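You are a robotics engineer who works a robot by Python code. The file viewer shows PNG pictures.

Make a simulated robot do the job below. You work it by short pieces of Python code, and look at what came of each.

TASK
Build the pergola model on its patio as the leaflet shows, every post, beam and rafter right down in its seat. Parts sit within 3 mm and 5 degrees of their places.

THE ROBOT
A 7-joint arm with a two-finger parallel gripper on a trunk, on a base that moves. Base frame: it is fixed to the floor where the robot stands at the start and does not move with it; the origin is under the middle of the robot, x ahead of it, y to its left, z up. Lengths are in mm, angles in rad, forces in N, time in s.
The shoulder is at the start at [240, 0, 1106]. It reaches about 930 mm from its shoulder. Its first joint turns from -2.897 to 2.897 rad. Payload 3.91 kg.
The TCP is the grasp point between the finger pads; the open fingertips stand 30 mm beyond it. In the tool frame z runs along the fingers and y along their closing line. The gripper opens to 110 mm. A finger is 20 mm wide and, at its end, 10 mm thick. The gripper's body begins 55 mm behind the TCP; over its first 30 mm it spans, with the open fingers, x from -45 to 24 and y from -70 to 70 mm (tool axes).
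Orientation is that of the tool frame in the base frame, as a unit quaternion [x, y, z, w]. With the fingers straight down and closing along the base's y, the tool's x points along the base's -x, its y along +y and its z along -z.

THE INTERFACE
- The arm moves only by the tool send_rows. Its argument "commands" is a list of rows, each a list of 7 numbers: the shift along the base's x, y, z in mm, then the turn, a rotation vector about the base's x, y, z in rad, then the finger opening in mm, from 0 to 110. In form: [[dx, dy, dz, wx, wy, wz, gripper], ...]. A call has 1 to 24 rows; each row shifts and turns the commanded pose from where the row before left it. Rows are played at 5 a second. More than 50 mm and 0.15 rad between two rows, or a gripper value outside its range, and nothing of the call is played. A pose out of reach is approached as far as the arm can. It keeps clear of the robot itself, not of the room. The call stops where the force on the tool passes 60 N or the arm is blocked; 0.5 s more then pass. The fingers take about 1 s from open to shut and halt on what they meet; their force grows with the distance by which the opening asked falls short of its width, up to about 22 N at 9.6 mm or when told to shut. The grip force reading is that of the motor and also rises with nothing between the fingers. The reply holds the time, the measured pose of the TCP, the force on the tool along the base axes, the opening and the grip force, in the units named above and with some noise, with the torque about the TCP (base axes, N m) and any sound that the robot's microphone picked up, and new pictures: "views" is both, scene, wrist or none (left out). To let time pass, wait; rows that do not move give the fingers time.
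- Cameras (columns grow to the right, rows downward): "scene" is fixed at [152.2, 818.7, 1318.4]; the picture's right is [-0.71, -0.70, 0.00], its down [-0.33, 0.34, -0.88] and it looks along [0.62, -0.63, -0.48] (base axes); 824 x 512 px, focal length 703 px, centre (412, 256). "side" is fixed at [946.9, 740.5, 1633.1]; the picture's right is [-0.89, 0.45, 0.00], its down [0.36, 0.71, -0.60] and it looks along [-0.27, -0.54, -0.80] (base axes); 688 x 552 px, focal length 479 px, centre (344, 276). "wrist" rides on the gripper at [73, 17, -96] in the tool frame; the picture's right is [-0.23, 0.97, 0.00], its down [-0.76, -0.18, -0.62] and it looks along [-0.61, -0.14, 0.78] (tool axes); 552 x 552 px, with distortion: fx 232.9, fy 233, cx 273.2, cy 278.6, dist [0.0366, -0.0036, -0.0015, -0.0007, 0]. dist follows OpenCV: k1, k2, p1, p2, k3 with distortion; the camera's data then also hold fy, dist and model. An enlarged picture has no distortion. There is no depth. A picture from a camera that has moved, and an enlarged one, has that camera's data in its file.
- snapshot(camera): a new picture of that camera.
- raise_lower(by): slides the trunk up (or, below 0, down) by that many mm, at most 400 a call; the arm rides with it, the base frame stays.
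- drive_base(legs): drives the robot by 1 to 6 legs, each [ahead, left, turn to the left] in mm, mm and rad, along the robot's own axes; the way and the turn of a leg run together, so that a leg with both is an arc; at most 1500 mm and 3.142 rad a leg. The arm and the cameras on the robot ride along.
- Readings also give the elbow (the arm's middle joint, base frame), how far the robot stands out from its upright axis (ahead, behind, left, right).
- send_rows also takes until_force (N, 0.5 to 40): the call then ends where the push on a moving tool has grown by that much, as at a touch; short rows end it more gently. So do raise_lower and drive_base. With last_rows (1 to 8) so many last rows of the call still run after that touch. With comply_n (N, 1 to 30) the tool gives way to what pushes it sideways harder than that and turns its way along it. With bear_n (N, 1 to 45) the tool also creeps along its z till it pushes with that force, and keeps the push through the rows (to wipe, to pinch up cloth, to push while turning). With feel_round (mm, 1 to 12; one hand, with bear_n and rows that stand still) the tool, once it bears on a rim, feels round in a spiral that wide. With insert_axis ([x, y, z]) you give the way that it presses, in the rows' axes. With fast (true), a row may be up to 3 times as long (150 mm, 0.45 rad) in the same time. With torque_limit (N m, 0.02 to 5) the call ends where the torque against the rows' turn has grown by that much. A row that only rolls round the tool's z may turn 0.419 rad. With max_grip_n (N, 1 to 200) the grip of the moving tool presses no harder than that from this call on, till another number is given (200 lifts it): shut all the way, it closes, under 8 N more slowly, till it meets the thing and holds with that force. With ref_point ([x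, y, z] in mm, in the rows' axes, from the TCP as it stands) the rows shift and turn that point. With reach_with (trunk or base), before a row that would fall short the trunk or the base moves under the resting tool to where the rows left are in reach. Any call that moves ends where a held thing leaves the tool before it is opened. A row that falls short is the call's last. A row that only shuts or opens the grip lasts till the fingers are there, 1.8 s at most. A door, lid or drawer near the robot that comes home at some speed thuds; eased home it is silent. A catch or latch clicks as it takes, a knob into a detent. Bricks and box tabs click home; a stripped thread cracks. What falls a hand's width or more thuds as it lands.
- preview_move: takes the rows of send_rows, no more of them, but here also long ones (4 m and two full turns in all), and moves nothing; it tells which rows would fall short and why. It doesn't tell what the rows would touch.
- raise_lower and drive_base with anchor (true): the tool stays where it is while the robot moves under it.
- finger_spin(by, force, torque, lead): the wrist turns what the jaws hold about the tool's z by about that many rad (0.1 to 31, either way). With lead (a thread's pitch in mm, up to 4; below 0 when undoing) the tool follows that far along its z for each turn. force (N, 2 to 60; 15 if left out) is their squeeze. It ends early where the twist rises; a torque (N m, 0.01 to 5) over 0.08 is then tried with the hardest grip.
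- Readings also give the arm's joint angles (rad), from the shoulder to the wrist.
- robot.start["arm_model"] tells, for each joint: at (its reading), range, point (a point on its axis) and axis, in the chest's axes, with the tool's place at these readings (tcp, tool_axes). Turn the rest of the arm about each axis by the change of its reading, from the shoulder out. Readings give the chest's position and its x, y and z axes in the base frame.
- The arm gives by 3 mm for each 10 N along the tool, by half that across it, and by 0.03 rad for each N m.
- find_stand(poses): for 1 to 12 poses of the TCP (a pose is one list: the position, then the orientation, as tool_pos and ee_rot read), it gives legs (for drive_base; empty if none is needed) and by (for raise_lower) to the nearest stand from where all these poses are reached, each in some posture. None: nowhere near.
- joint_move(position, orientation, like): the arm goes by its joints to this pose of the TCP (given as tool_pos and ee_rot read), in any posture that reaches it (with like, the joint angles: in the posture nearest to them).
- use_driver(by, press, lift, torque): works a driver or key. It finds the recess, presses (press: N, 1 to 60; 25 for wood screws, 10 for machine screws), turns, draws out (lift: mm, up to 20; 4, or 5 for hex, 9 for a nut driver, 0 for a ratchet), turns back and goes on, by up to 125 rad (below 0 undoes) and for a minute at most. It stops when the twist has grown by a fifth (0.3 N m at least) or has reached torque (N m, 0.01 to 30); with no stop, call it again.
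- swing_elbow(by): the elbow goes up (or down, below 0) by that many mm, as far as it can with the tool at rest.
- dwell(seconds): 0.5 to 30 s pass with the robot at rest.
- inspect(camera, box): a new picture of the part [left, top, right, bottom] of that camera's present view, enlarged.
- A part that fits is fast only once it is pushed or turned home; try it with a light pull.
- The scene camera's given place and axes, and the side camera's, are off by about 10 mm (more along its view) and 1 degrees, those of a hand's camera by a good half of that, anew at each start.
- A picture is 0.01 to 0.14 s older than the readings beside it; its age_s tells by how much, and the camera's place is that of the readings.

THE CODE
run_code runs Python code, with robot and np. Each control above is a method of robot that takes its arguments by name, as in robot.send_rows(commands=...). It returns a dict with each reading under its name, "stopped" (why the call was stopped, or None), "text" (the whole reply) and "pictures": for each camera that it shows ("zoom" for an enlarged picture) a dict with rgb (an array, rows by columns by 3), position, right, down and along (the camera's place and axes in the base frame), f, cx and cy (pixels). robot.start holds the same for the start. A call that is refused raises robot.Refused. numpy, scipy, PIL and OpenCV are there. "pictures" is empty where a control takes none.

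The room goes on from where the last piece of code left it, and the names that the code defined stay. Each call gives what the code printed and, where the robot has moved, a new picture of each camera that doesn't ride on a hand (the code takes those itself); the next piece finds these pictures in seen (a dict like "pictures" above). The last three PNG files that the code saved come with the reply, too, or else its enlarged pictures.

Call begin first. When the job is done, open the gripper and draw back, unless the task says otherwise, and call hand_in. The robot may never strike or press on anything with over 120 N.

Request:
begin()

```text
The code runs in /workdir/runs/start0.
clock: 0.0
tool_pos: [586.3, -231.5, 1068.9]
ee_rot: [0.0, 1.0, 0.0, 0.0]
force: [0.0, -0.4, 0.2]
wrist_torque: [-0.02, -0.02, -0.04]
finger_gap: 110.1
gripper_force: 0.1
joint angles: [-0.494, 1.941, 1.342, 1.997, 1.14, 1.614, 1.587]
elbow: [551.0, 128.4, 1244.0]
trunk travel left (down, up): [-621.0, 62.0]
robot x, y, heading: [1.6, 1.7, 0.001]
stands out: [644.0, 340.0, 340.0, 340.0]
chest position: [139.9, -1.1, 1104.9]
chest axes: [[1.0, 0.0, 0.0], [0.0, 1.0, 0.0], [0.0, 0.0, 1.0]]
at 0 s; pictures: scene, side
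```

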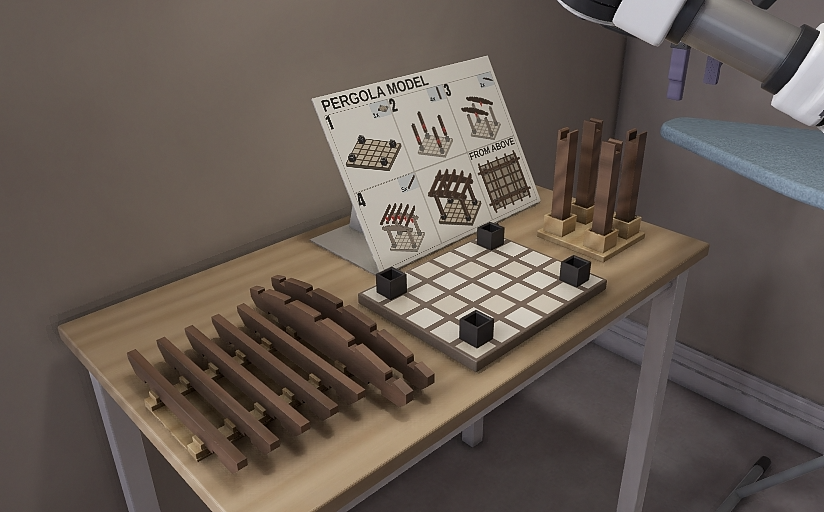

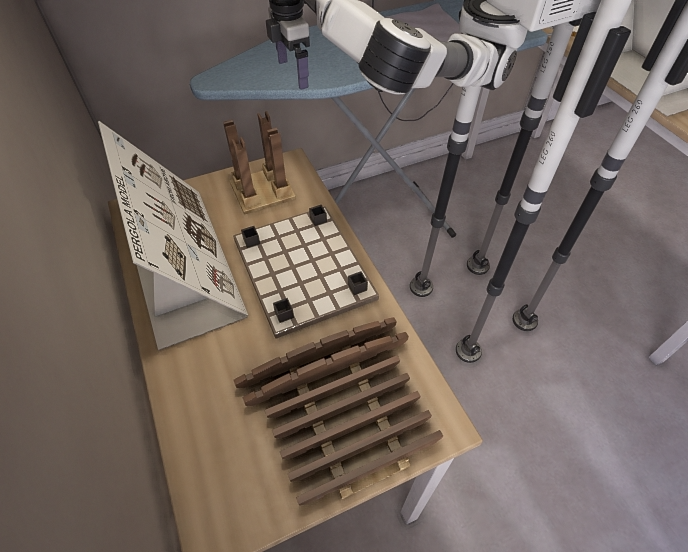

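```python
from PIL import Image
import cv2, time
def save(p,name):
    Image.fromarray(np.asarray(p['rgb']).astype(np.uint8)).save(name)
r=robot.inspect(camera='scene',box=[300,45,550,280]); print(r['text']); save(r['pictures']['zoom'],'leaf.png')
print({k:v for k,v in r['pictures']['zoom'].items() if k!='rgb'}, r['pictures']['zoom']['rgb'].shape)
r=robot.inspect(camera='scene',box=[110,250,450,490]); save(r['pictures']['zoom'],'beams.png')
r=robot.snapshot(camera='wrist'); save(r['pictures']['wrist'],'w.png')
print({k:v for k,v in r['pictures']['wrist'].items() if k!='rgb'})
print(robot.start.keys()); print(robot.start['arm_model'])
```

```text
2.18 times; it has an f, cx and cy of its own
{'position': array([ 152.2,  818.7, 1318.4]), 'right': array([-0.7111, -0.7031,  0.    ]), 'down': array([-0.3341,  0.3379, -0.8799]), 'along': array([ 0.6187, -0.6256, -0.4752]), 'f': 1532.4, 'cx': 383.7, 'cy': 459.7, 'age_s': 0.112} (512, 824, 3)
{'position': array([ 515. , -213.1, 1164.4]), 'right': array([ 2.277e-01,  9.737e-01, -9.000e-04]), 'down': array([ 0.7618, -0.1776,  0.6231]), 'along': array([ 0.6066, -0.1425, -0.7822]), 'f': 232.9, 'cx': 273.2, 'cy': 278.6, 'fy': 233.0, 'dist': array([ 0.0366, -0.0036, -0.0015, -0.0007,  0.    ]), 'model': 'radial', 'age_s': 0.113}
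dict_keys(['stopped', 'text', 'clock', 'tool_pos', 'ee_rot', 'force', 'wrist_torque', 'finger_gap', 'gripper_force', 'joint angles', 'elbow', 'trunk travel left (down, up)', 'robot x, y, heading', 'stands out', 'chest position', 'chest axes', 'pictures', 'arm_model'])
{'at': [-0.49428, 1.94081, 1.34181, 1.99718, 1.1404, 1.61408, 1.58633], 'range': [[-2.86234, 2.86234], [-1.15192, 2.16421], [-2.56563, 2.56563], [0.03491, 2.56563], [-2.86234, 2.86234], [-2.00713, 2.00713], [-3.00197, 3.00197]], 'point': [[100.0, 0.0, 100.0], [100.0, 0.0, 0.0], [188.6, 47.8, 39.1], [409.2, 127.6, 137.6], [443.0, 13.7, 157.3], [446.8, -230.9, 167.9], [446.8, -230.9, 97.9]], 'axis': [[0.0, 0.0, -1.0], [0.4744, -0.8803, 0.0], [0.8207, 0.4423, 0.3616], [0.4177, -0.0328, -0.908], [0.0154, -0.9989, 0.0432], [0.9999, 0.0154, 0.0], [0.0, 0.0, -1.0]], 'slides': [False, False, False, False, False, False, False], 'tcp': [446.8, -230.9, -37.1], 'tool_axes': [[-1.0, 0.0001, 0.0], [0.0001, 1.0, 0.0], [0.0, 0.0, -1.0]]}
at 0 s; pictures: leaf.png, beams.png, w.png
```

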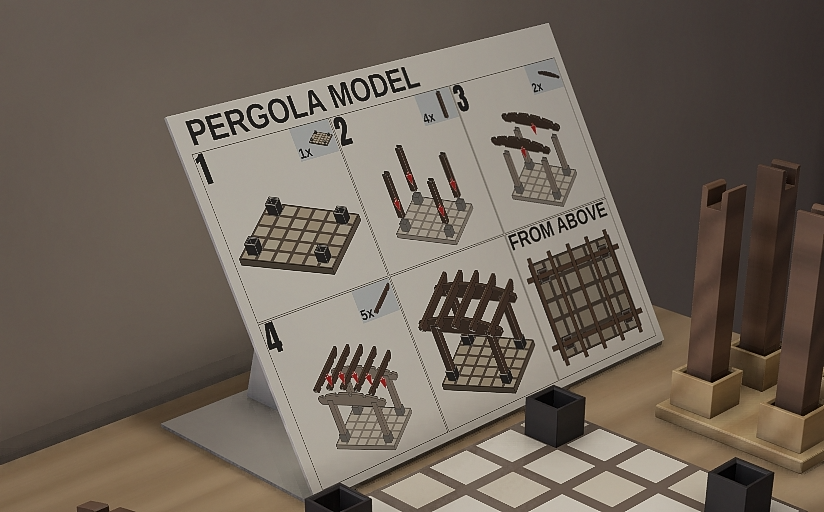

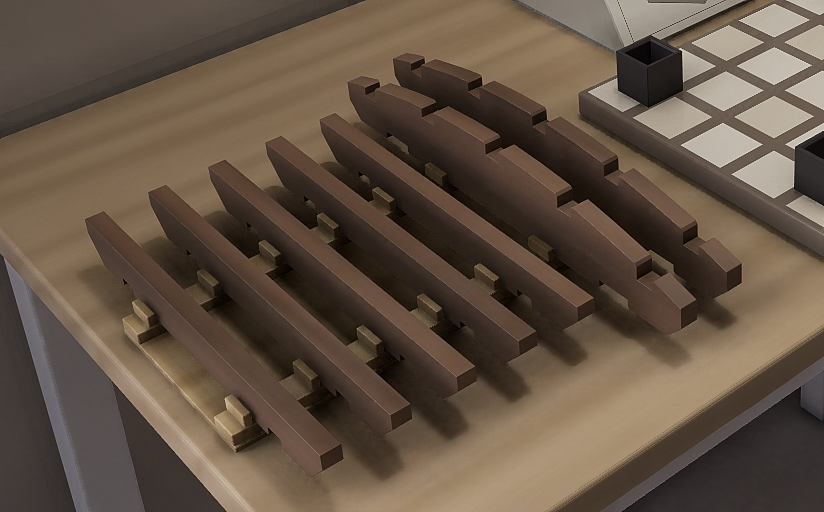

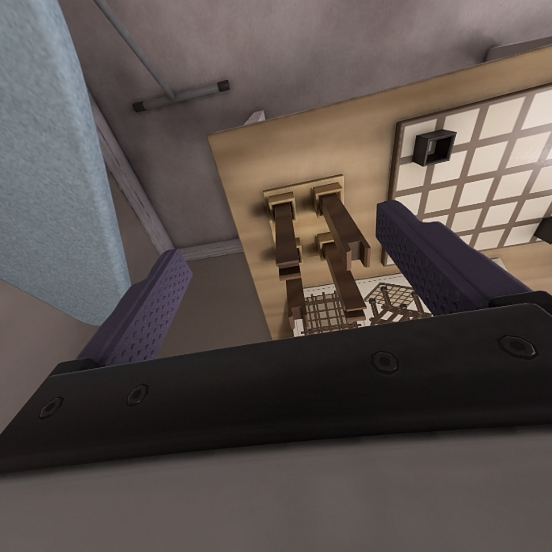

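```python
r=robot.inspect(camera='scene',box=[390,70,510,165]); print(r['text']); save(r['pictures']['zoom'],'a.png')
r=robot.inspect(camera='scene',box=[420,135,540,235]); save(r['pictures']['zoom'],'b.png')
r=robot.inspect(camera='scene',box=[350,165,470,265]); save(r['pictures']['zoom'],'c.png')
```

```text
5.39 times; it has an f, cx and cy of its own
at 0 s; pictures: a.png, b.png, c.png
```

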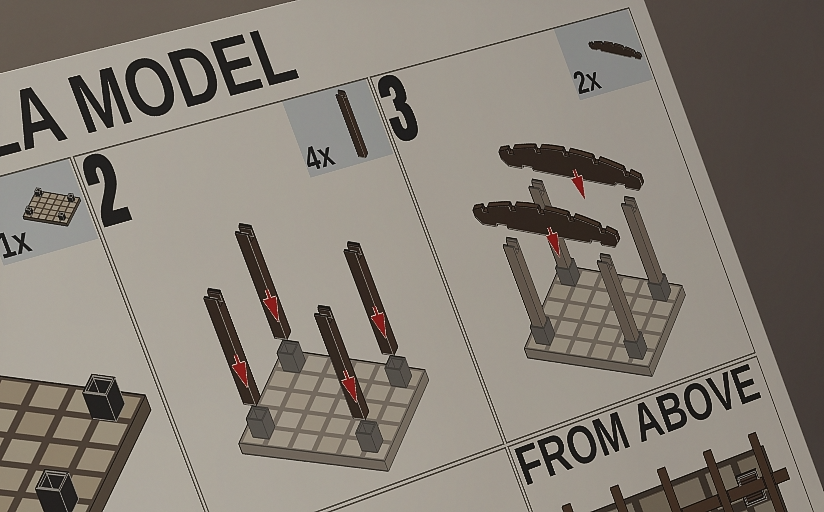

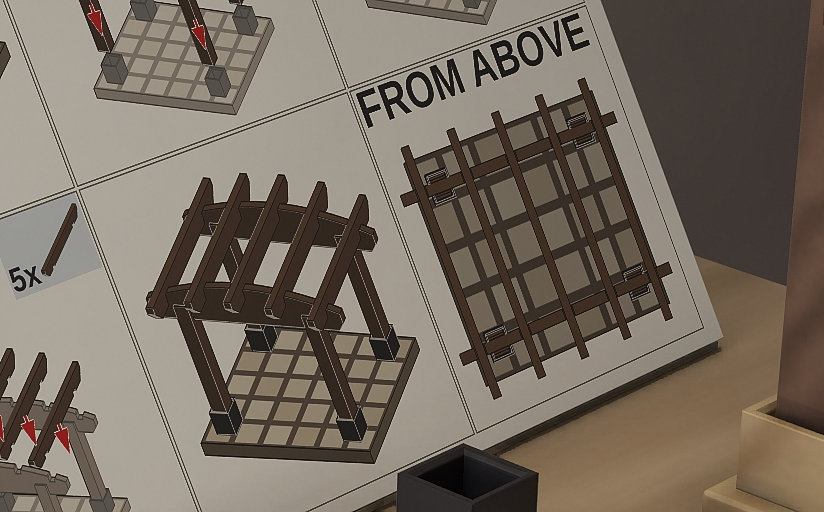

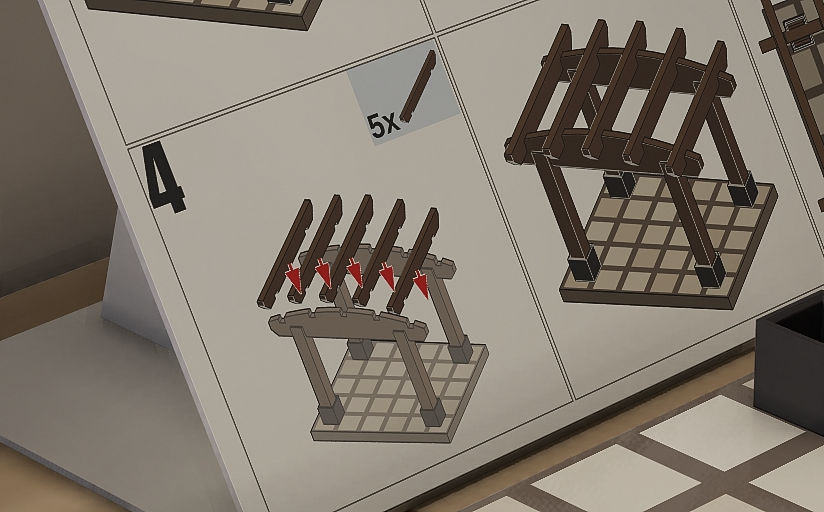

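```python
r=robot.inspect(camera='scene',box=[520,105,680,270]); print(r['text']); save(r['pictures']['zoom'],'a.png')
r=robot.inspect(camera='side',box=[215,100,395,345]); save(r['pictures']['zoom'],'b.png')
r=robot.inspect(camera='side',box=[220,305,460,515]); save(r['pictures']['zoom'],'c.png')
```

```text
3.10 times; it has an f, cx and cy of its own
at 0 s; pictures: a.png, b.png, c.png
```

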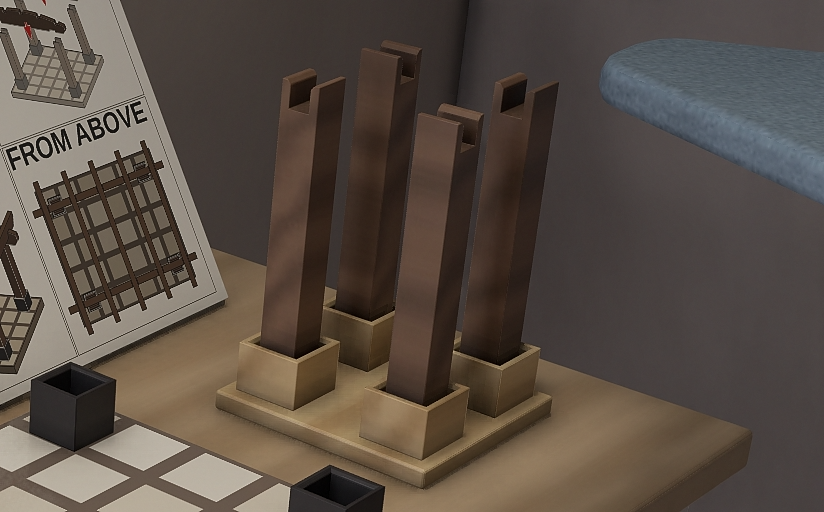

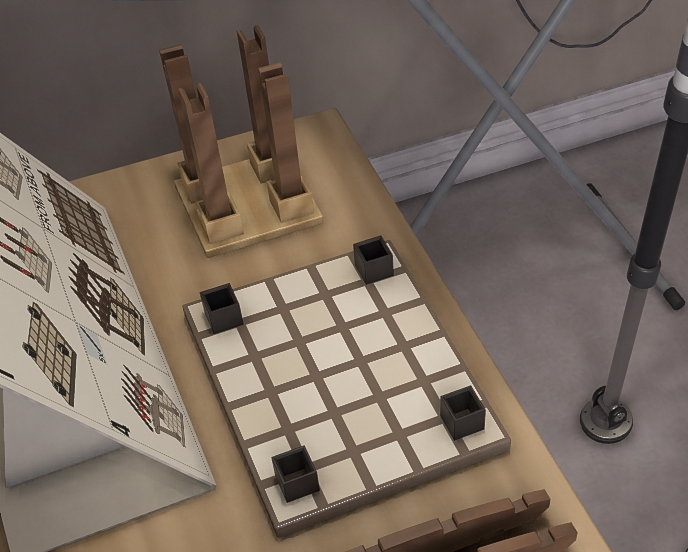

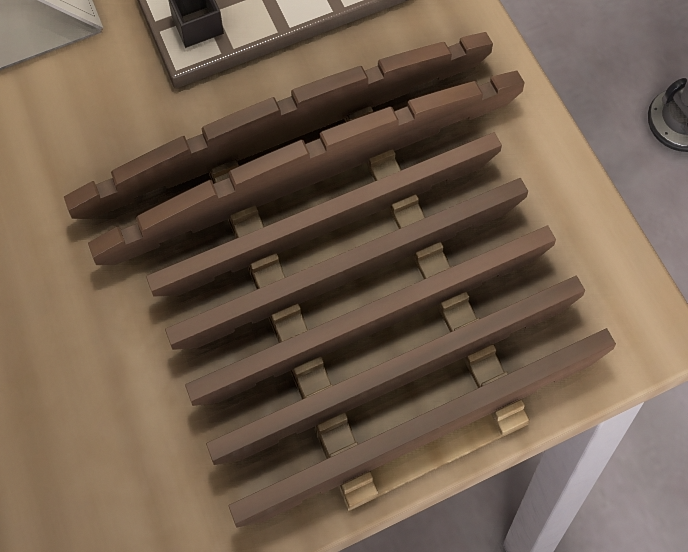

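```python
from scipy.spatial.transform import Rotation as Rot
from scipy.optimize import least_squares
np.set_printoptions(precision=2,suppress=True,linewidth=160)
def cam(p): return {k:(np.array(v,float) if k in('position','right','down','along','dist') else v) for k,v in p.items() if k!='rgb'}
def ray(p,u,v):
    f=p['f']; fy=p.get('fy',f)
    if p.get('dist') is not None:
        K=np.array([[f,0,p['cx']],[0,fy,p['cy']],[0,0,1]])
        x,y=cv2.undistortPoints(np.array([[[u,v]]],float),K,np.array(p['dist'],float))[0,0]
    else: x,y=(u-p['cx'])/f,(v-p['cy'])/fy
    d=x*np.array(p['right'])+y*np.array(p['down'])+np.array(p['along'])
    return np.array(p['position'],float),d/np.linalg.norm(d)
def proj(p,P):
    P=np.atleast_2d(np.array(P,float))-p['position']
    x=P@p['right']/(P@p['along']); y=P@p['down']/(P@p['along'])
    if p.get('dist') is not None:
        k1,k2,p1,p2,k3=p['dist']; r2=x*x+y*y; k=1+k1*r2+k2*r2**2+k3*r2**3
        x,y=x*k+2*p1*x*y+p2*(r2+2*x*x), y*k+p1*(r2+2*y*y)+2*p2*x*y
    return np.c_[x*p['f']+p['cx'],y*p.get('fy',p['f'])+p['cy']]
def onz(p,u,v,z):
    o,d=ray(p,u,v); return o+d*(z-o[2])/d[2]
def tri(obs):
    A=np.zeros((3,3));b=np.zeros(3);rs=[ray(*o) for o in obs]
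    for o,d in rs:
        M=np.eye(3)-np.outer(d,d);A+=M;b+=M@o
    P=np.linalg.solve(A,b)
    return P,np.array([np.linalg.norm(np.cross(P-o,d)) for o,d in rs])
S=robot.start['pictures']['scene']; D=robot.start['pictures']['side']
pts={'sock near-left(+y,-x)':((476,317),(358,278)),'sock(-y,-x)':((575,262),(318,211)),'sock(-y,+x)':((490,229),(250,232)),'sock(+y,+x)':((390,274),(283,305)),
'patio c':((477,361),(378,293)),'table corner':((709,243),(301,148)),'post top A':((613,141),(274,132)),'post top far':((592,122),(229,123)),'post3':((566,131),(239,142)),'post4':((636,132),(264,116)),
'raft5 end':((242,461),(440,432)),'raft5 far':((132,351),(297,498)),'beam1 end':((432,374),(393,320)),'beam1 far':((276,277),(235,383)),'leaf top':((487,56),(99,122)),'leaf top2':((313,97),(135,263)),'iron tip':((662,128),(192,86))}
for k,(a,b) in pts.items(): print(k,*tri([(S,*a),(D,*b)]))
```

```text
sock near-left(+y,-x) [641.84 201.31 804.46] [1.44 1.44]
sock(-y,-x) [633.83 -21.85 803.46] [1.38 1.38]
sock(-y,+x) [804.44 -31.4  799.17] [4.14 4.14]
sock(+y,+x) [813.11 192.88 799.52] [3.84 3.84]
patio c [608.82 235.06 768.4 ] [2.33 2.33]
table corner [ 551.22 -321.97  754.12] [0.59 0.59]
post top A [ 673.85 -161.45  951.56] [1.51 1.51]
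post top far [ 756.87 -237.95  949.61] [4.95 4.95]
post3 [ 758.95 -160.7   950.3 ] [3.92 3.92]
post4 [ 672.   -230.79  950.57] [1.74 1.74]
raft5 end [661.55 555.58 780.84] [0.63 0.63]
raft5 far [933.76 542.38 776.68] [2.49 2.49]
beam1 end [618.35 313.81 782.98] [1.07 1.07]
beam1 far [958.6  299.4  776.76] [1.02 1.02]
leaf top [1020.5  -270.33 1015.36] [4.89 4.89]
leaf top2 [1034.12  146.41 1013.16] [2.92 2.92]
iron tip [ 774.99 -562.25  865.17] [11.39 11.39]
at 0 s; pictures: none, as the robot has not moved
```

```python
def Rdown(yaw):
    # yaw 0: fingers down, closing along base y, tool x = -base x
    return Rot.from_euler('z',yaw)*Rot.from_quat([0,1,0,0])
def pose(p,yaw=0): return list(map(float,p))+Rdown(yaw).as_quat().tolist()
P=[pose((757,-238,930)),pose((757,-238,1010)),pose((797,549,775)),pose((797,549,900)),pose((813,193,930)),pose((634,-22,930)),pose((790,305,790)),pose((810,80,1000),np.pi/2),pose((638,90,1000),np.pi/2),pose((718,-65,1050))]
r=robot.find_stand(poses=P); print(r['text'])
r=robot.find_stand(poses=P[:2]+P[4:]); print(r['text'])
```

```text
legs: [[150.0, 150.0, 0.0]]
by: 0.0
legs: [[75.0, 0.0, 0.0]]
by: 0.0
at 0 s; pictures: scene, side
```

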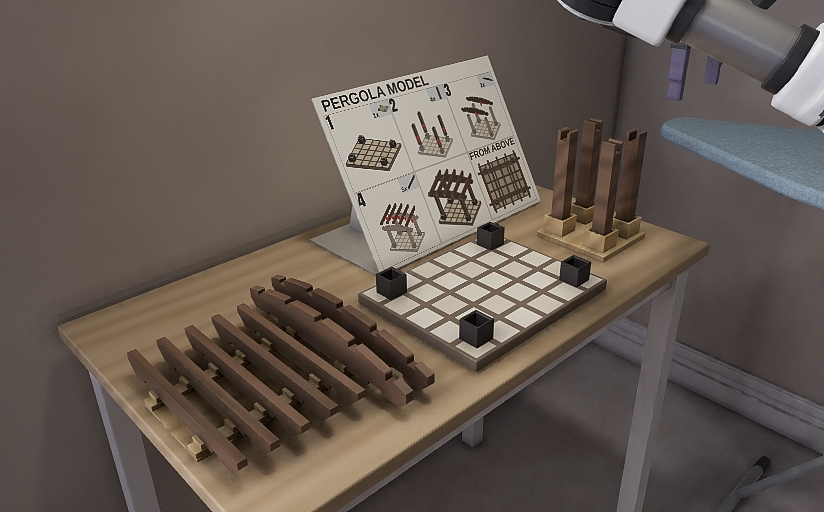

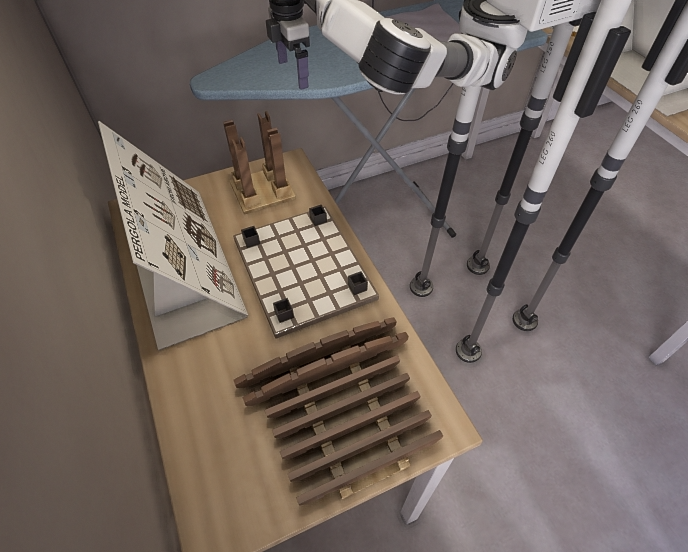

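```python
r=robot.drive_base(legs=[[150,150,0]]); print(r['text'])
r=robot.snapshot(camera='wrist'); save(r['pictures']['wrist'],'w.png'); print(r['text']); print(r.keys())
```

```text
clock: 2.1
tool_pos: [732.6, -78.0, 1069.6]
ee_rot: [0.0, 1.0, 0.0, 0.0]
force: [0.4, 0.2, -0.5]
wrist_torque: [-0.01, 0.02, -0.01]
finger_gap: 110.1
gripper_force: 0.0
joint angles: [-0.494, 1.941, 1.342, 1.997, 1.14, 1.614, 1.587]
elbow: [697.1, 278.6, 1243.2]
trunk travel left (down, up): [-621.0, 62.0]
robot x, y, heading: [147.8, 151.1, 0.001]
stands out: [645.0, 340.0, 340.0, 340.0]
chest position: [286.6, 152.4, 1105.4]
chest axes: [[1.0, 0.0, -0.0003], [0.0, 1.0, -0.0002], [0.0003, 0.0002, 1.0]]
taken
dict_keys(['stopped', 'text', 'taken', 'pictures'])
at 2 s; pictures: scene, side, w.png
```

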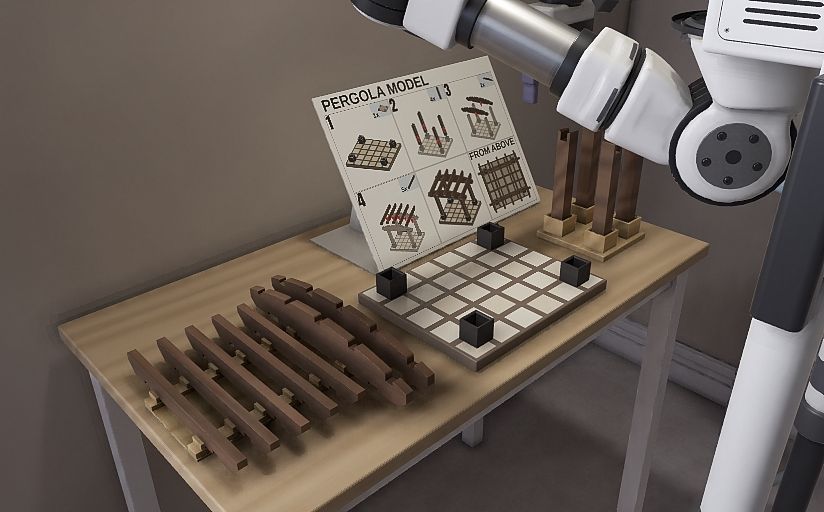

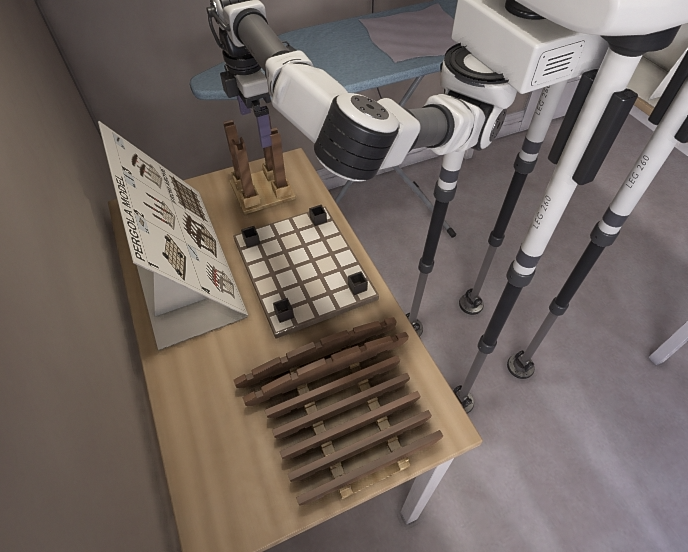

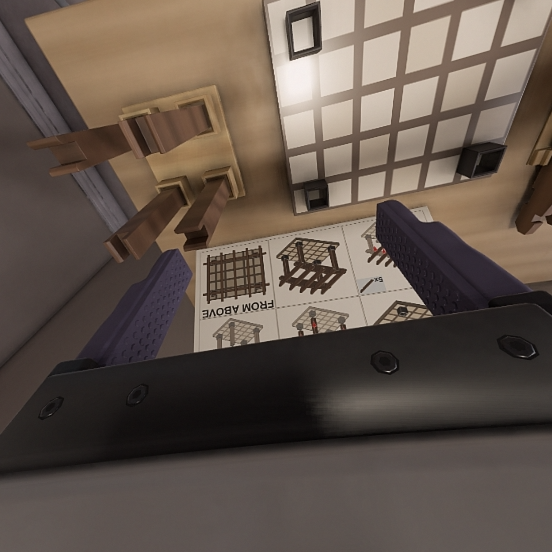

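```python
ST={'r':None,'g':110.0}
def upd(r):
    if 'tool_pos' in r: ST['r']=r
    return r
def cur():
    r=ST['r']; return np.array(r['tool_pos'],float),Rot.from_quat(r['ee_rot'])
def brief(r):
    R=Rot.from_quat(r['ee_rot']); e=(R*Rot.from_quat([0,1,0,0]).inv()).as_euler('xyz',degrees=True)
    print('t',r['clock'],'pos',np.array(r['tool_pos']),'rpy',e,'F',np.array(r['force']),'T',np.array(r['wrist_torque']),'gap',r['finger_gap'],'gf',r['gripper_force'],'stop',r['stopped'])
def rows_to(p,R=None,g=None,step=40,astep=0.12,frm=None):
    p0,R0=cur() if frm is None else frm
    g=ST['g'] if g is None else g
    d=np.array(p,float)-p0; w=np.zeros(3) if R is None else (R*R0.inv()).as_rotvec()
    n=max(1,int(np.ceil(np.linalg.norm(d)/step)),int(np.ceil(np.linalg.norm(w)/astep)))
    return [list(map(float,np.r_[d/n,w/n,g]))]*n
def send(rows,quiet=False,**kw):
    for i in range(0,len(rows),24):
        r=upd(robot.send_rows(commands=rows[i:i+24],**kw)); ST['g']=rows[min(i+23,len(rows)-1)][6]
        if r['stopped']: break
    if not quiet or r['stopped']: brief(r)
    return r
def go(p,R=None,g=None,step=40,astep=0.12,quiet=False,**kw):
    return send(rows_to(p,R,g,step,astep),quiet=quiet,**kw)
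for i in range(5):
    r=upd(robot.dwell(seconds=0.5)); print(r['tool_pos'],r['ee_rot'],r['force'],r['robot x, y, heading'], robot.snapshot(camera='wrist')['pictures']['wrist']['position'])
print(r['text'])
rows=rows_to((700,100,1040),Rdown(0)); print(robot.preview_move(commands=rows)['text'])
r=send(rows); print(r['joint angles'],r['elbow'])
p=robot.snapshot(camera='wrist')['pictures']['wrist']; save(p,'w.png')
z=robot.inspect(camera='wrist',box=[130,0,430,300]); print(z['text']); save(z['pictures']['zoom'],'z.png'); print(cam(z['pictures']['zoom']),cam(p))
```

```text
[732.7, -77.9, 1069.8] [0.0, 1.0, 0.0, 0.0] [0.1, -0.7, 0.2] [148.1, 151.4, 0.001] [ 661.4  -59.6 1164.2]
[732.7, -77.9, 1069.8] [0.0, 1.0, 0.0, 0.0] [0.6, -0.3, 0.2] [148.1, 151.4, 0.001] [ 661.4  -59.6 1164.2]
[732.7, -77.9, 1069.8] [0.0, 1.0, 0.0, 0.0] [-0.2, 0.2, 0.3] [148.1, 151.4, 0.001] [ 661.4  -59.6 1164.2]
[732.7, -77.9, 1069.8] [0.0, 1.0, 0.0, 0.0] [0.0, -0.2, -0.2] [148.1, 151.4, 0.001] [ 661.4  -59.6 1164.2]
[732.7, -77.9, 1069.8] [0.0, 1.0, 0.0, 0.0] [-0.2, -0.8, 0.3] [148.1, 151.4, 0.001] [ 661.4  -59.6 1164.2]
clock: 4.7
tool_pos: [732.7, -77.9, 1069.8]
ee_rot: [0.0, 1.0, 0.0, 0.0]
force: [-0.2, -0.8, 0.3]
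mean force: [0.14, 0.03, -0.35]
wrist_torque: [-0.02, 0.0, -0.02]
finger_gap: 110.1
gripper_force: 0.0
joint angles: [-0.494, 1.941, 1.342, 1.997, 1.14, 1.614, 1.587]
elbow: [694.8, 282.6, 1241.9]
trunk travel left (down, up): [-621.0, 62.0]
robot x, y, heading: [148.1, 151.4, 0.001]
stands out: [644.0, 340.0, 340.0, 340.0]
chest position: [286.7, 152.5, 1105.5]
chest axes: [[1.0, 0.0, 0.0], [0.0, 1.0, 0.0], [0.0, 0.0, 1.0]]
every row is in reach
t 6.1 pos [ 700.1  100.8 1038.6] rpy [-0.11 -0.11 -0.11] F [-0.2 -0.1 -0.3] T [ 0.    0.03 -0.03] gap 110.1 gf 0.1 stop None
[-1.056, 1.777, 1.21, 2.34, 1.171, 1.676, 1.799] [589.9, 441.9, 1191.9]
1.87 times; it has an f, cx and cy of its own
{'position': array([ 627.3,  120.1, 1133. ]), 'right': array([ 0.23,  0.97, -0.  ]), 'down': array([ 0.76, -0.18,  0.62]), 'along': array([ 0.61, -0.14, -0.78]), 'f': 434.5, 'cx': 263.3, 'cy': 504.2, 'age_s': 0.116} {'position': array([ 627.3,  120.1, 1133. ]), 'right': array([ 0.23,  0.97, -0.  ]), 'down': array([ 0.76, -0.18,  0.62]), 'along': array([ 0.61, -0.14, -0.78]), 'f': 232.9, 'cx': 273.2, 'cy': 278.6, 'fy': 233.0, 'dist': array([ 0.04, -0.  , -0.  , -0.  ,  0.  ]), 'model': 'radial', 'age_s': 0.116}
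at 6 s; pictures: scene, side, w.png, z.png
```

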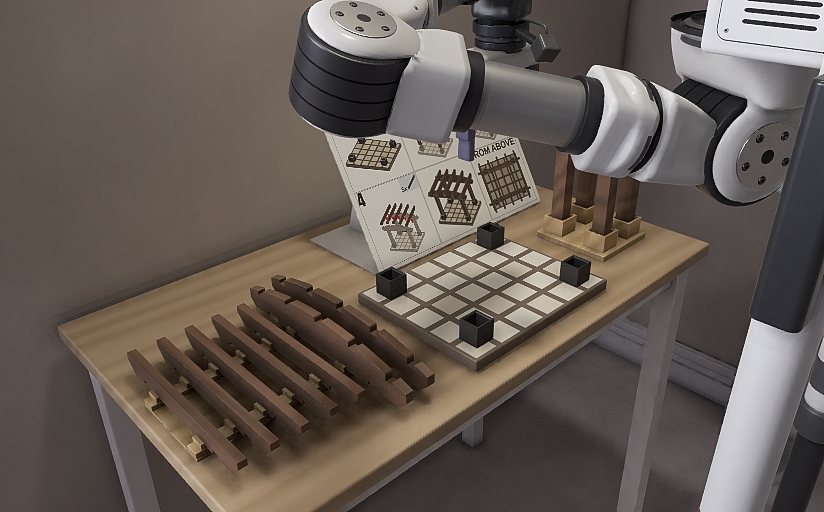

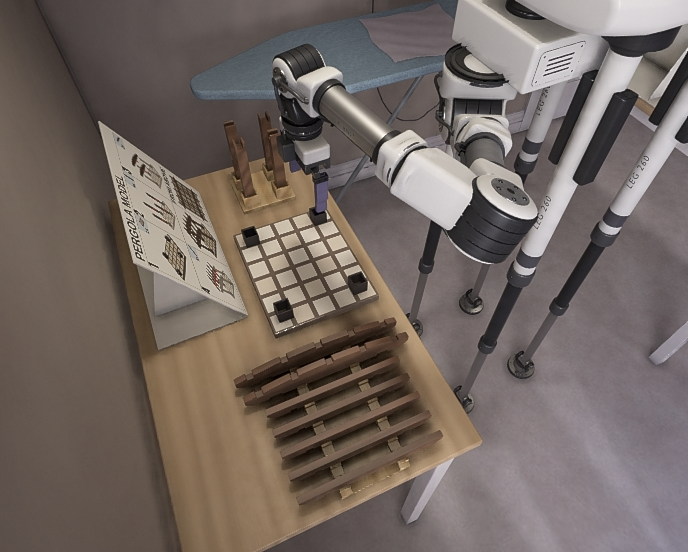

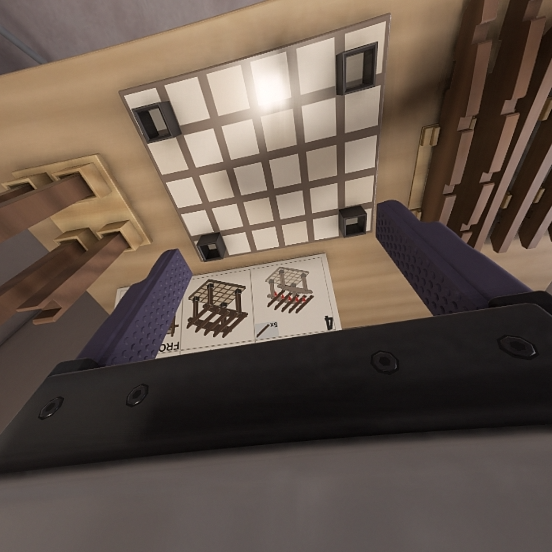

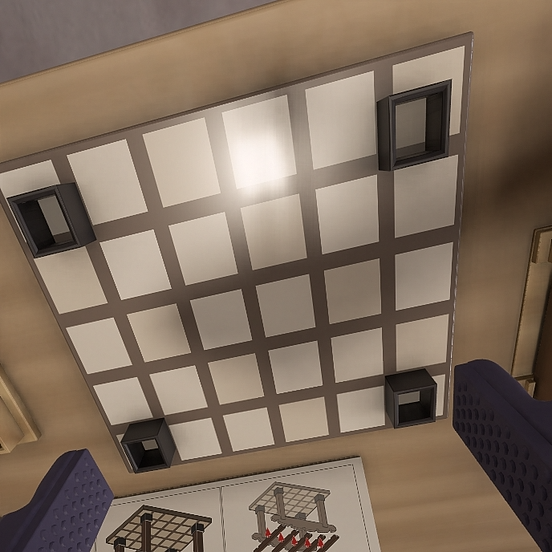

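```python
CMD={'p':None,'R':None}
def shot(boxes=((0,0,552,340),),camera='wrist'):
    r=upd(robot.dwell(seconds=0.5)); p,R=cur()
    out=[]
    for b in boxes:
        z=robot.inspect(camera=camera,box=[int(x) for x in b])['pictures']['zoom']
        z=dict(z); z['tp']=p; z['tR']=R; out.append(z)
    return out
def raw():
    w=dict(robot.snapshot(camera='wrist')['pictures']['wrist']); w['tp'],w['tR']=cur(); return w
def boxof(w,Pts,m=10):
    uv=proj(w,Pts); lo=uv.min(0)-m; hi=uv.max(0)+m
    return [int(max(0,lo[0])),int(max(0,lo[1])),int(min(552,hi[0])),int(min(552,hi[1]))]
patio=np.array([[609,235,770],[598,-55,770],[840,-65,770],[850,225,770]])
CAL=[]
def calshot():
    upd(robot.dwell(seconds=0.5)); w=raw(); b=boxof(w,patio); b[3]=min(b[3],350)
    z=shot([b])[0]; CAL.append(z); return z
calshot()
def Rt(yaw,rx=0,ry=0): return Rot.from_euler('z',yaw,degrees=True)*Rot.from_euler('xy',[rx,ry],degrees=True)*Rot.from_quat([0,1,0,0])
plan=[((730,100,930),Rt(0)),((730,60,1000),Rt(-40)),((730,100,1030),Rt(45)),((720,90,1030),Rt(90)),((720,100,930),Rt(90)),((720,90,1030),Rt(135)),((720,90,1000),Rt(90,0,20)),((720,100,1000),Rt(0,0,20)),((700,100,1000),Rt(0,20,0)),((700,100,1000),Rt(0,-20,0))]
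for p,R in plan:
    rows=rows_to(p,R); t=robot.preview_move(commands=rows[:24])['text']
    if 'every row' not in t: print('skip',p,t); continue
    r=send(rows); print('   ',r['joint angles'],r['elbow'])
    if r['stopped']: break
    calshot()
ims=[cv2.resize(np.asarray(c['rgb']).astype(np.uint8),(368,368)) for c in CAL]
while len(ims)%4: ims.append(np.zeros_like(ims[0]))
Image.fromarray(np.vstack([np.hstack(ims[i:i+4]) for i in range(0,len(ims),4)])).save('m.png')
```

```text
t 8.1 pos [729.7  98.1 928. ] rpy [0. 0. 0.] F [ 0.1 -0.5 -0.4] T [ 0.   -0.01  0.  ] gap 110.1 gf 0.1 stop None
    [-1.009, 1.674, 1.524, 2.328, 1.463, 1.534, 1.822] [606.9, 436.1, 1140.1]
t 10.6 pos [ 730.3   60.3 1001.5] rpy [ -0.07  -0.15 -40.13] F [ 0.6 -0.2 -0.2] T [ 0.02 -0.01 -0.02] gap 110.1 gf 0.0 stop None
    [-0.892, 1.717, 1.328, 2.262, 1.304, 1.662, 2.443] [636.2, 407.8, 1164.4]
t 14.6 pos [ 732.2  100.6 1030.3] rpy [ 0.17 -0.19 45.39] F [-0.1 -0.6 -1. ] T [ 0.01  0.03 -0.03] gap 110.1 gf 0.0 stop None
    [-1.058, 1.915, 1.325, 2.255, 1.152, 1.539, 1.115] [583.8, 431.7, 1234.1]
t 17.4 pos [ 718.    89.3 1030. ] rpy [-0.16 -0.16 90.24] F [ 0.  -0.1  0. ] T [-0.01 -0.03 -0.01] gap 110.1 gf 0.0 stop None
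    [-1.037, 1.901, 1.309, 2.286, 1.154, 1.545, 0.279] [586.0, 423.9, 1230.0]
t 19.5 pos [721.4 101.  929.9] rpy [-0.    0.49 89.68] F [ 0.  -0.5 -0.9] T [0.02 0.02 0.06] gap 110.1 gf 0.0 stop None
    [-1.037, 1.794, 1.566, 2.36, 1.405, 1.408, 0.265] [595.6, 437.1, 1183.5]
t 22.3 pos [ 721.5   89.8 1029.1] rpy [  0.13  -0.32 135.23] F [-0.1 -0.3 -0.4] T [ 0.03  0.02 -0.04] gap 110.1 gf 0.0 stop None
    [-1.031, 1.897, 1.311, 2.279, 1.152, 1.552, -0.504] [590.5, 427.2, 1229.7]
t 25.2 pos [ 718.9   89.8 1002.1] rpy [-0.27 20.27 89.87] F [-1.   0.   0.7] T [ 0.   -0.01 -0.01] gap 110.1 gf 0.1 stop None
    [-1.173, 1.541, 1.276, 2.351, 1.258, 1.471, 0.368] [556.2, 470.3, 1106.1]
t 29.5 pos [718.   99.1 997.8] rpy [ 0.08 20.15 -0.22] F [-0.2 -0.2 -0.2] T [ 0.   -0.01  0.  ] gap 110.1 gf 0.2 stop None
    [-0.941, 1.714, 1.442, 2.119, 1.052, 1.733, 1.923] [625.6, 421.5, 1173.1]
t 31.8 pos [ 701.5   98.9 1001.3] rpy [19.92  0.02 -0.11] F [0.1 0.2 0.8] T [-0.01  0.    0.01] gap 110.1 gf 0.0 stop None
    [-0.845, 1.923, 1.468, 2.339, 1.278, 1.747, 1.66] [635.2, 381.0, 1244.8]
t 34.5 pos [ 697.6  100.5 1000. ] rpy [-19.7    0.07  -0.25] F [-0.1  0.2  0.4] T [-0.01 -0.01  0.  ] gap 110.1 gf 0.0 stop None
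    [-1.239, 1.531, 1.299, 2.414, 1.264, 1.463, 1.95] [535.3, 481.3, 1108.4]
at 36 s; pictures: scene, side, m.png
```

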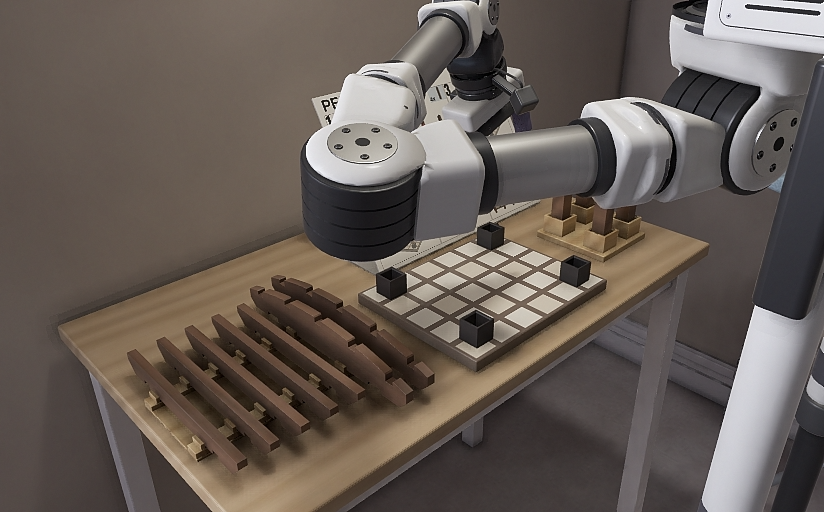

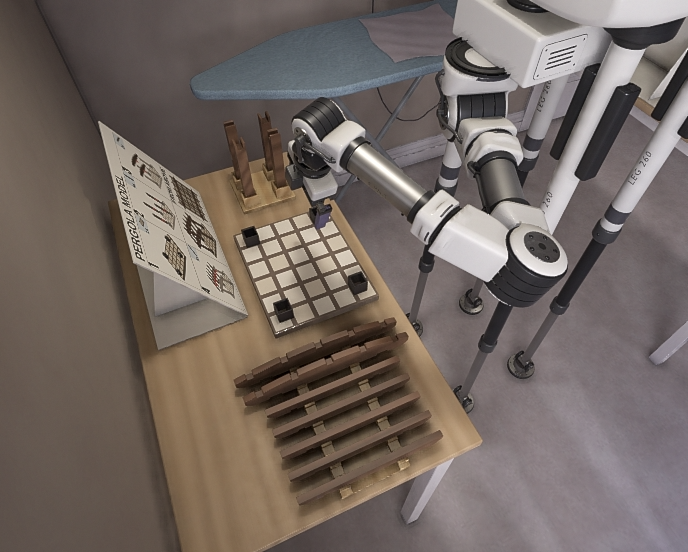

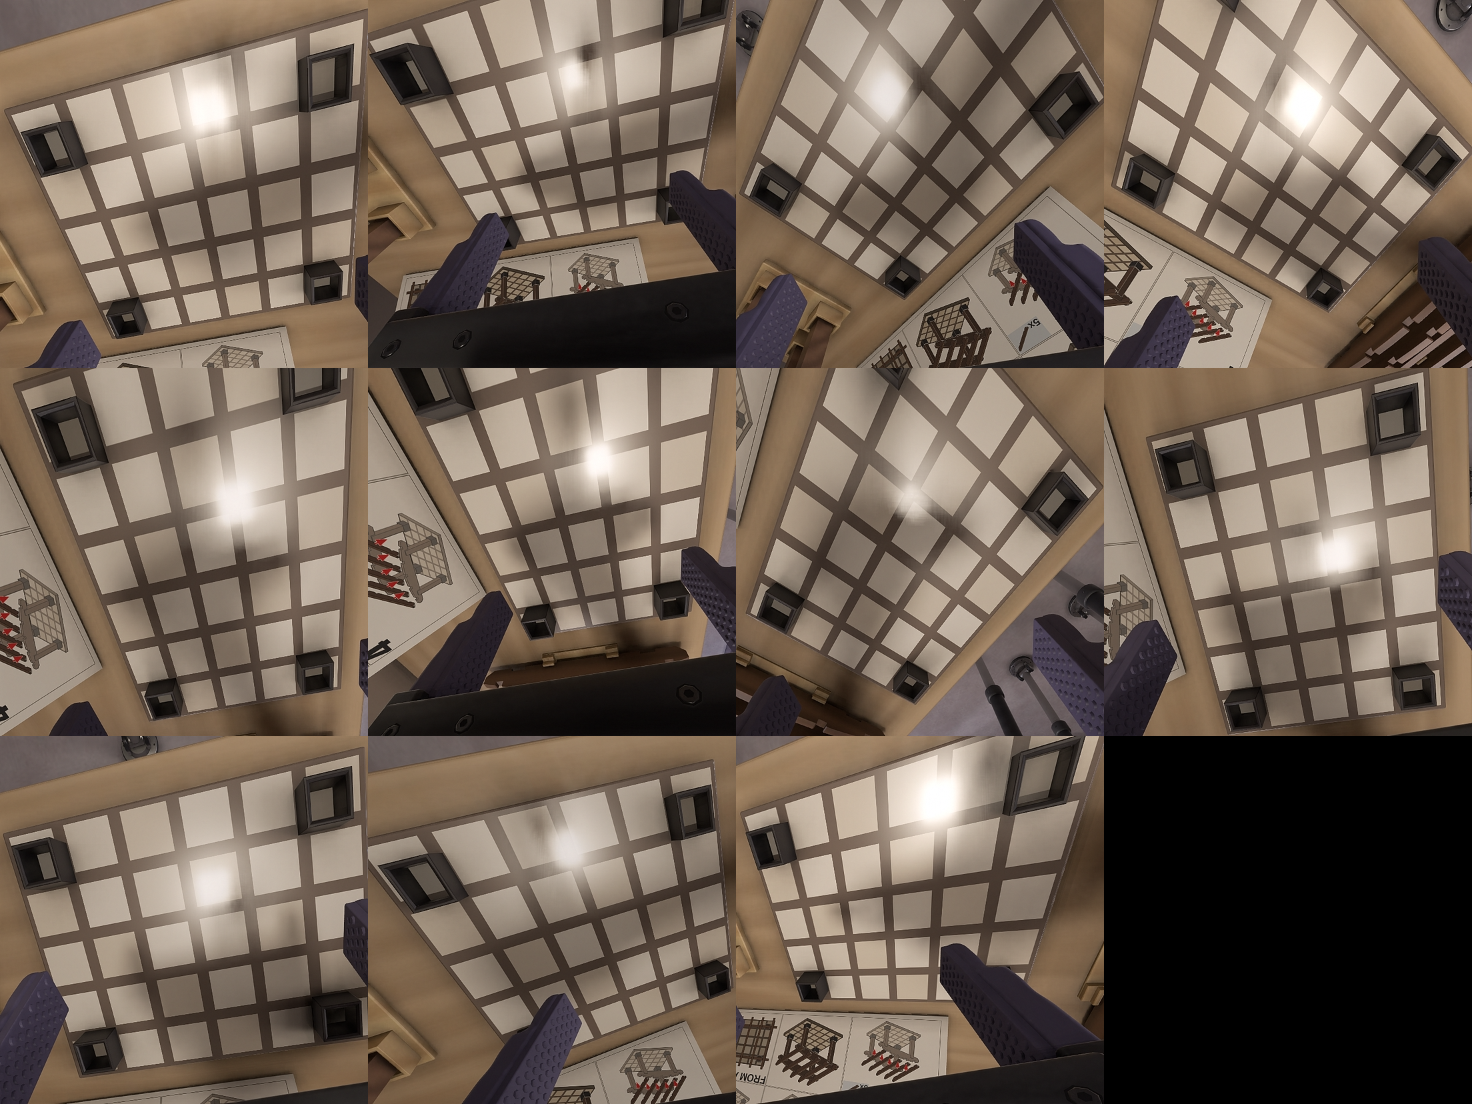

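```python
r=go((700,100,1040),Rt(0))
def rect(c,z,x0,x1,y0,y1,s=2.0):
    # picture: up = +x, left = +y
    xs=np.arange(x1,x0,-1/s); ys=np.arange(y1,y0,-1/s)
    X,Y=np.meshgrid(xs,ys,indexing='ij')
    uv=proj(c,np.c_[X.ravel(),Y.ravel(),np.full(X.size,z)]).astype(np.float32)
    return cv2.remap(np.asarray(c['rgb']).astype(np.uint8),uv[:,0].reshape(X.shape),uv[:,1].reshape(X.shape),cv2.INTER_LINEAR)
ims=[rect(CAL[i],770,580,880,-90,260) for i in (0,4,7,8)]
Image.fromarray(np.vstack([np.hstack(ims[:2]),np.hstack(ims[2:])])).save('m.png')
for c in CAL:
    Rc=np.c_[c['right'],c['down'],c['along']]
    print(c['tR'].inv().apply(c['position']-c['tp']), np.degrees((c['tR'].inv()*Rot.from_matrix(Rc)).as_rotvec()))
print(ST['r']['ee_rot'])
```

```text
t 36.6 pos [ 699.1   98.4 1039.6] rpy [-0.   -0.23  0.34] F [ 0.3 -0.3 -0.6] T [0.   0.   0.05] gap 110.1 gf 0.0 stop None
[ 73.2  17.9 -95.7] [-27.44 -34.51  98.78]
[ 71.4  17.5 -96.2] [-27.48 -34.53  98.78]
[ 73.2   17.94 -96.2 ] [-27.5  -34.57  98.67]
[ 72.03  18.36 -95.97] [-27.48 -34.45  98.76]
[ 70.49  13.93 -95.24] [-27.48 -34.56  98.89]
[ 72.12  17.89 -95.49] [-27.4  -34.6   98.76]
[ 71.57  16.68 -96.33] [-27.5  -34.44  98.89]
[ 71.13  18.5  -94.92] [-27.42 -34.53  98.74]
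[ 72.43  17.   -96.74] [-27.29 -34.41  98.77]
[ 73.7   17.16 -93.84] [-27.51 -34.44  98.83]
[ 72.52  19.   -94.23] [-27.3  -34.35  98.66]
[-0.003, 1.0, 0.0, 0.002]
at 37 s; pictures: scene, side, m.png
```

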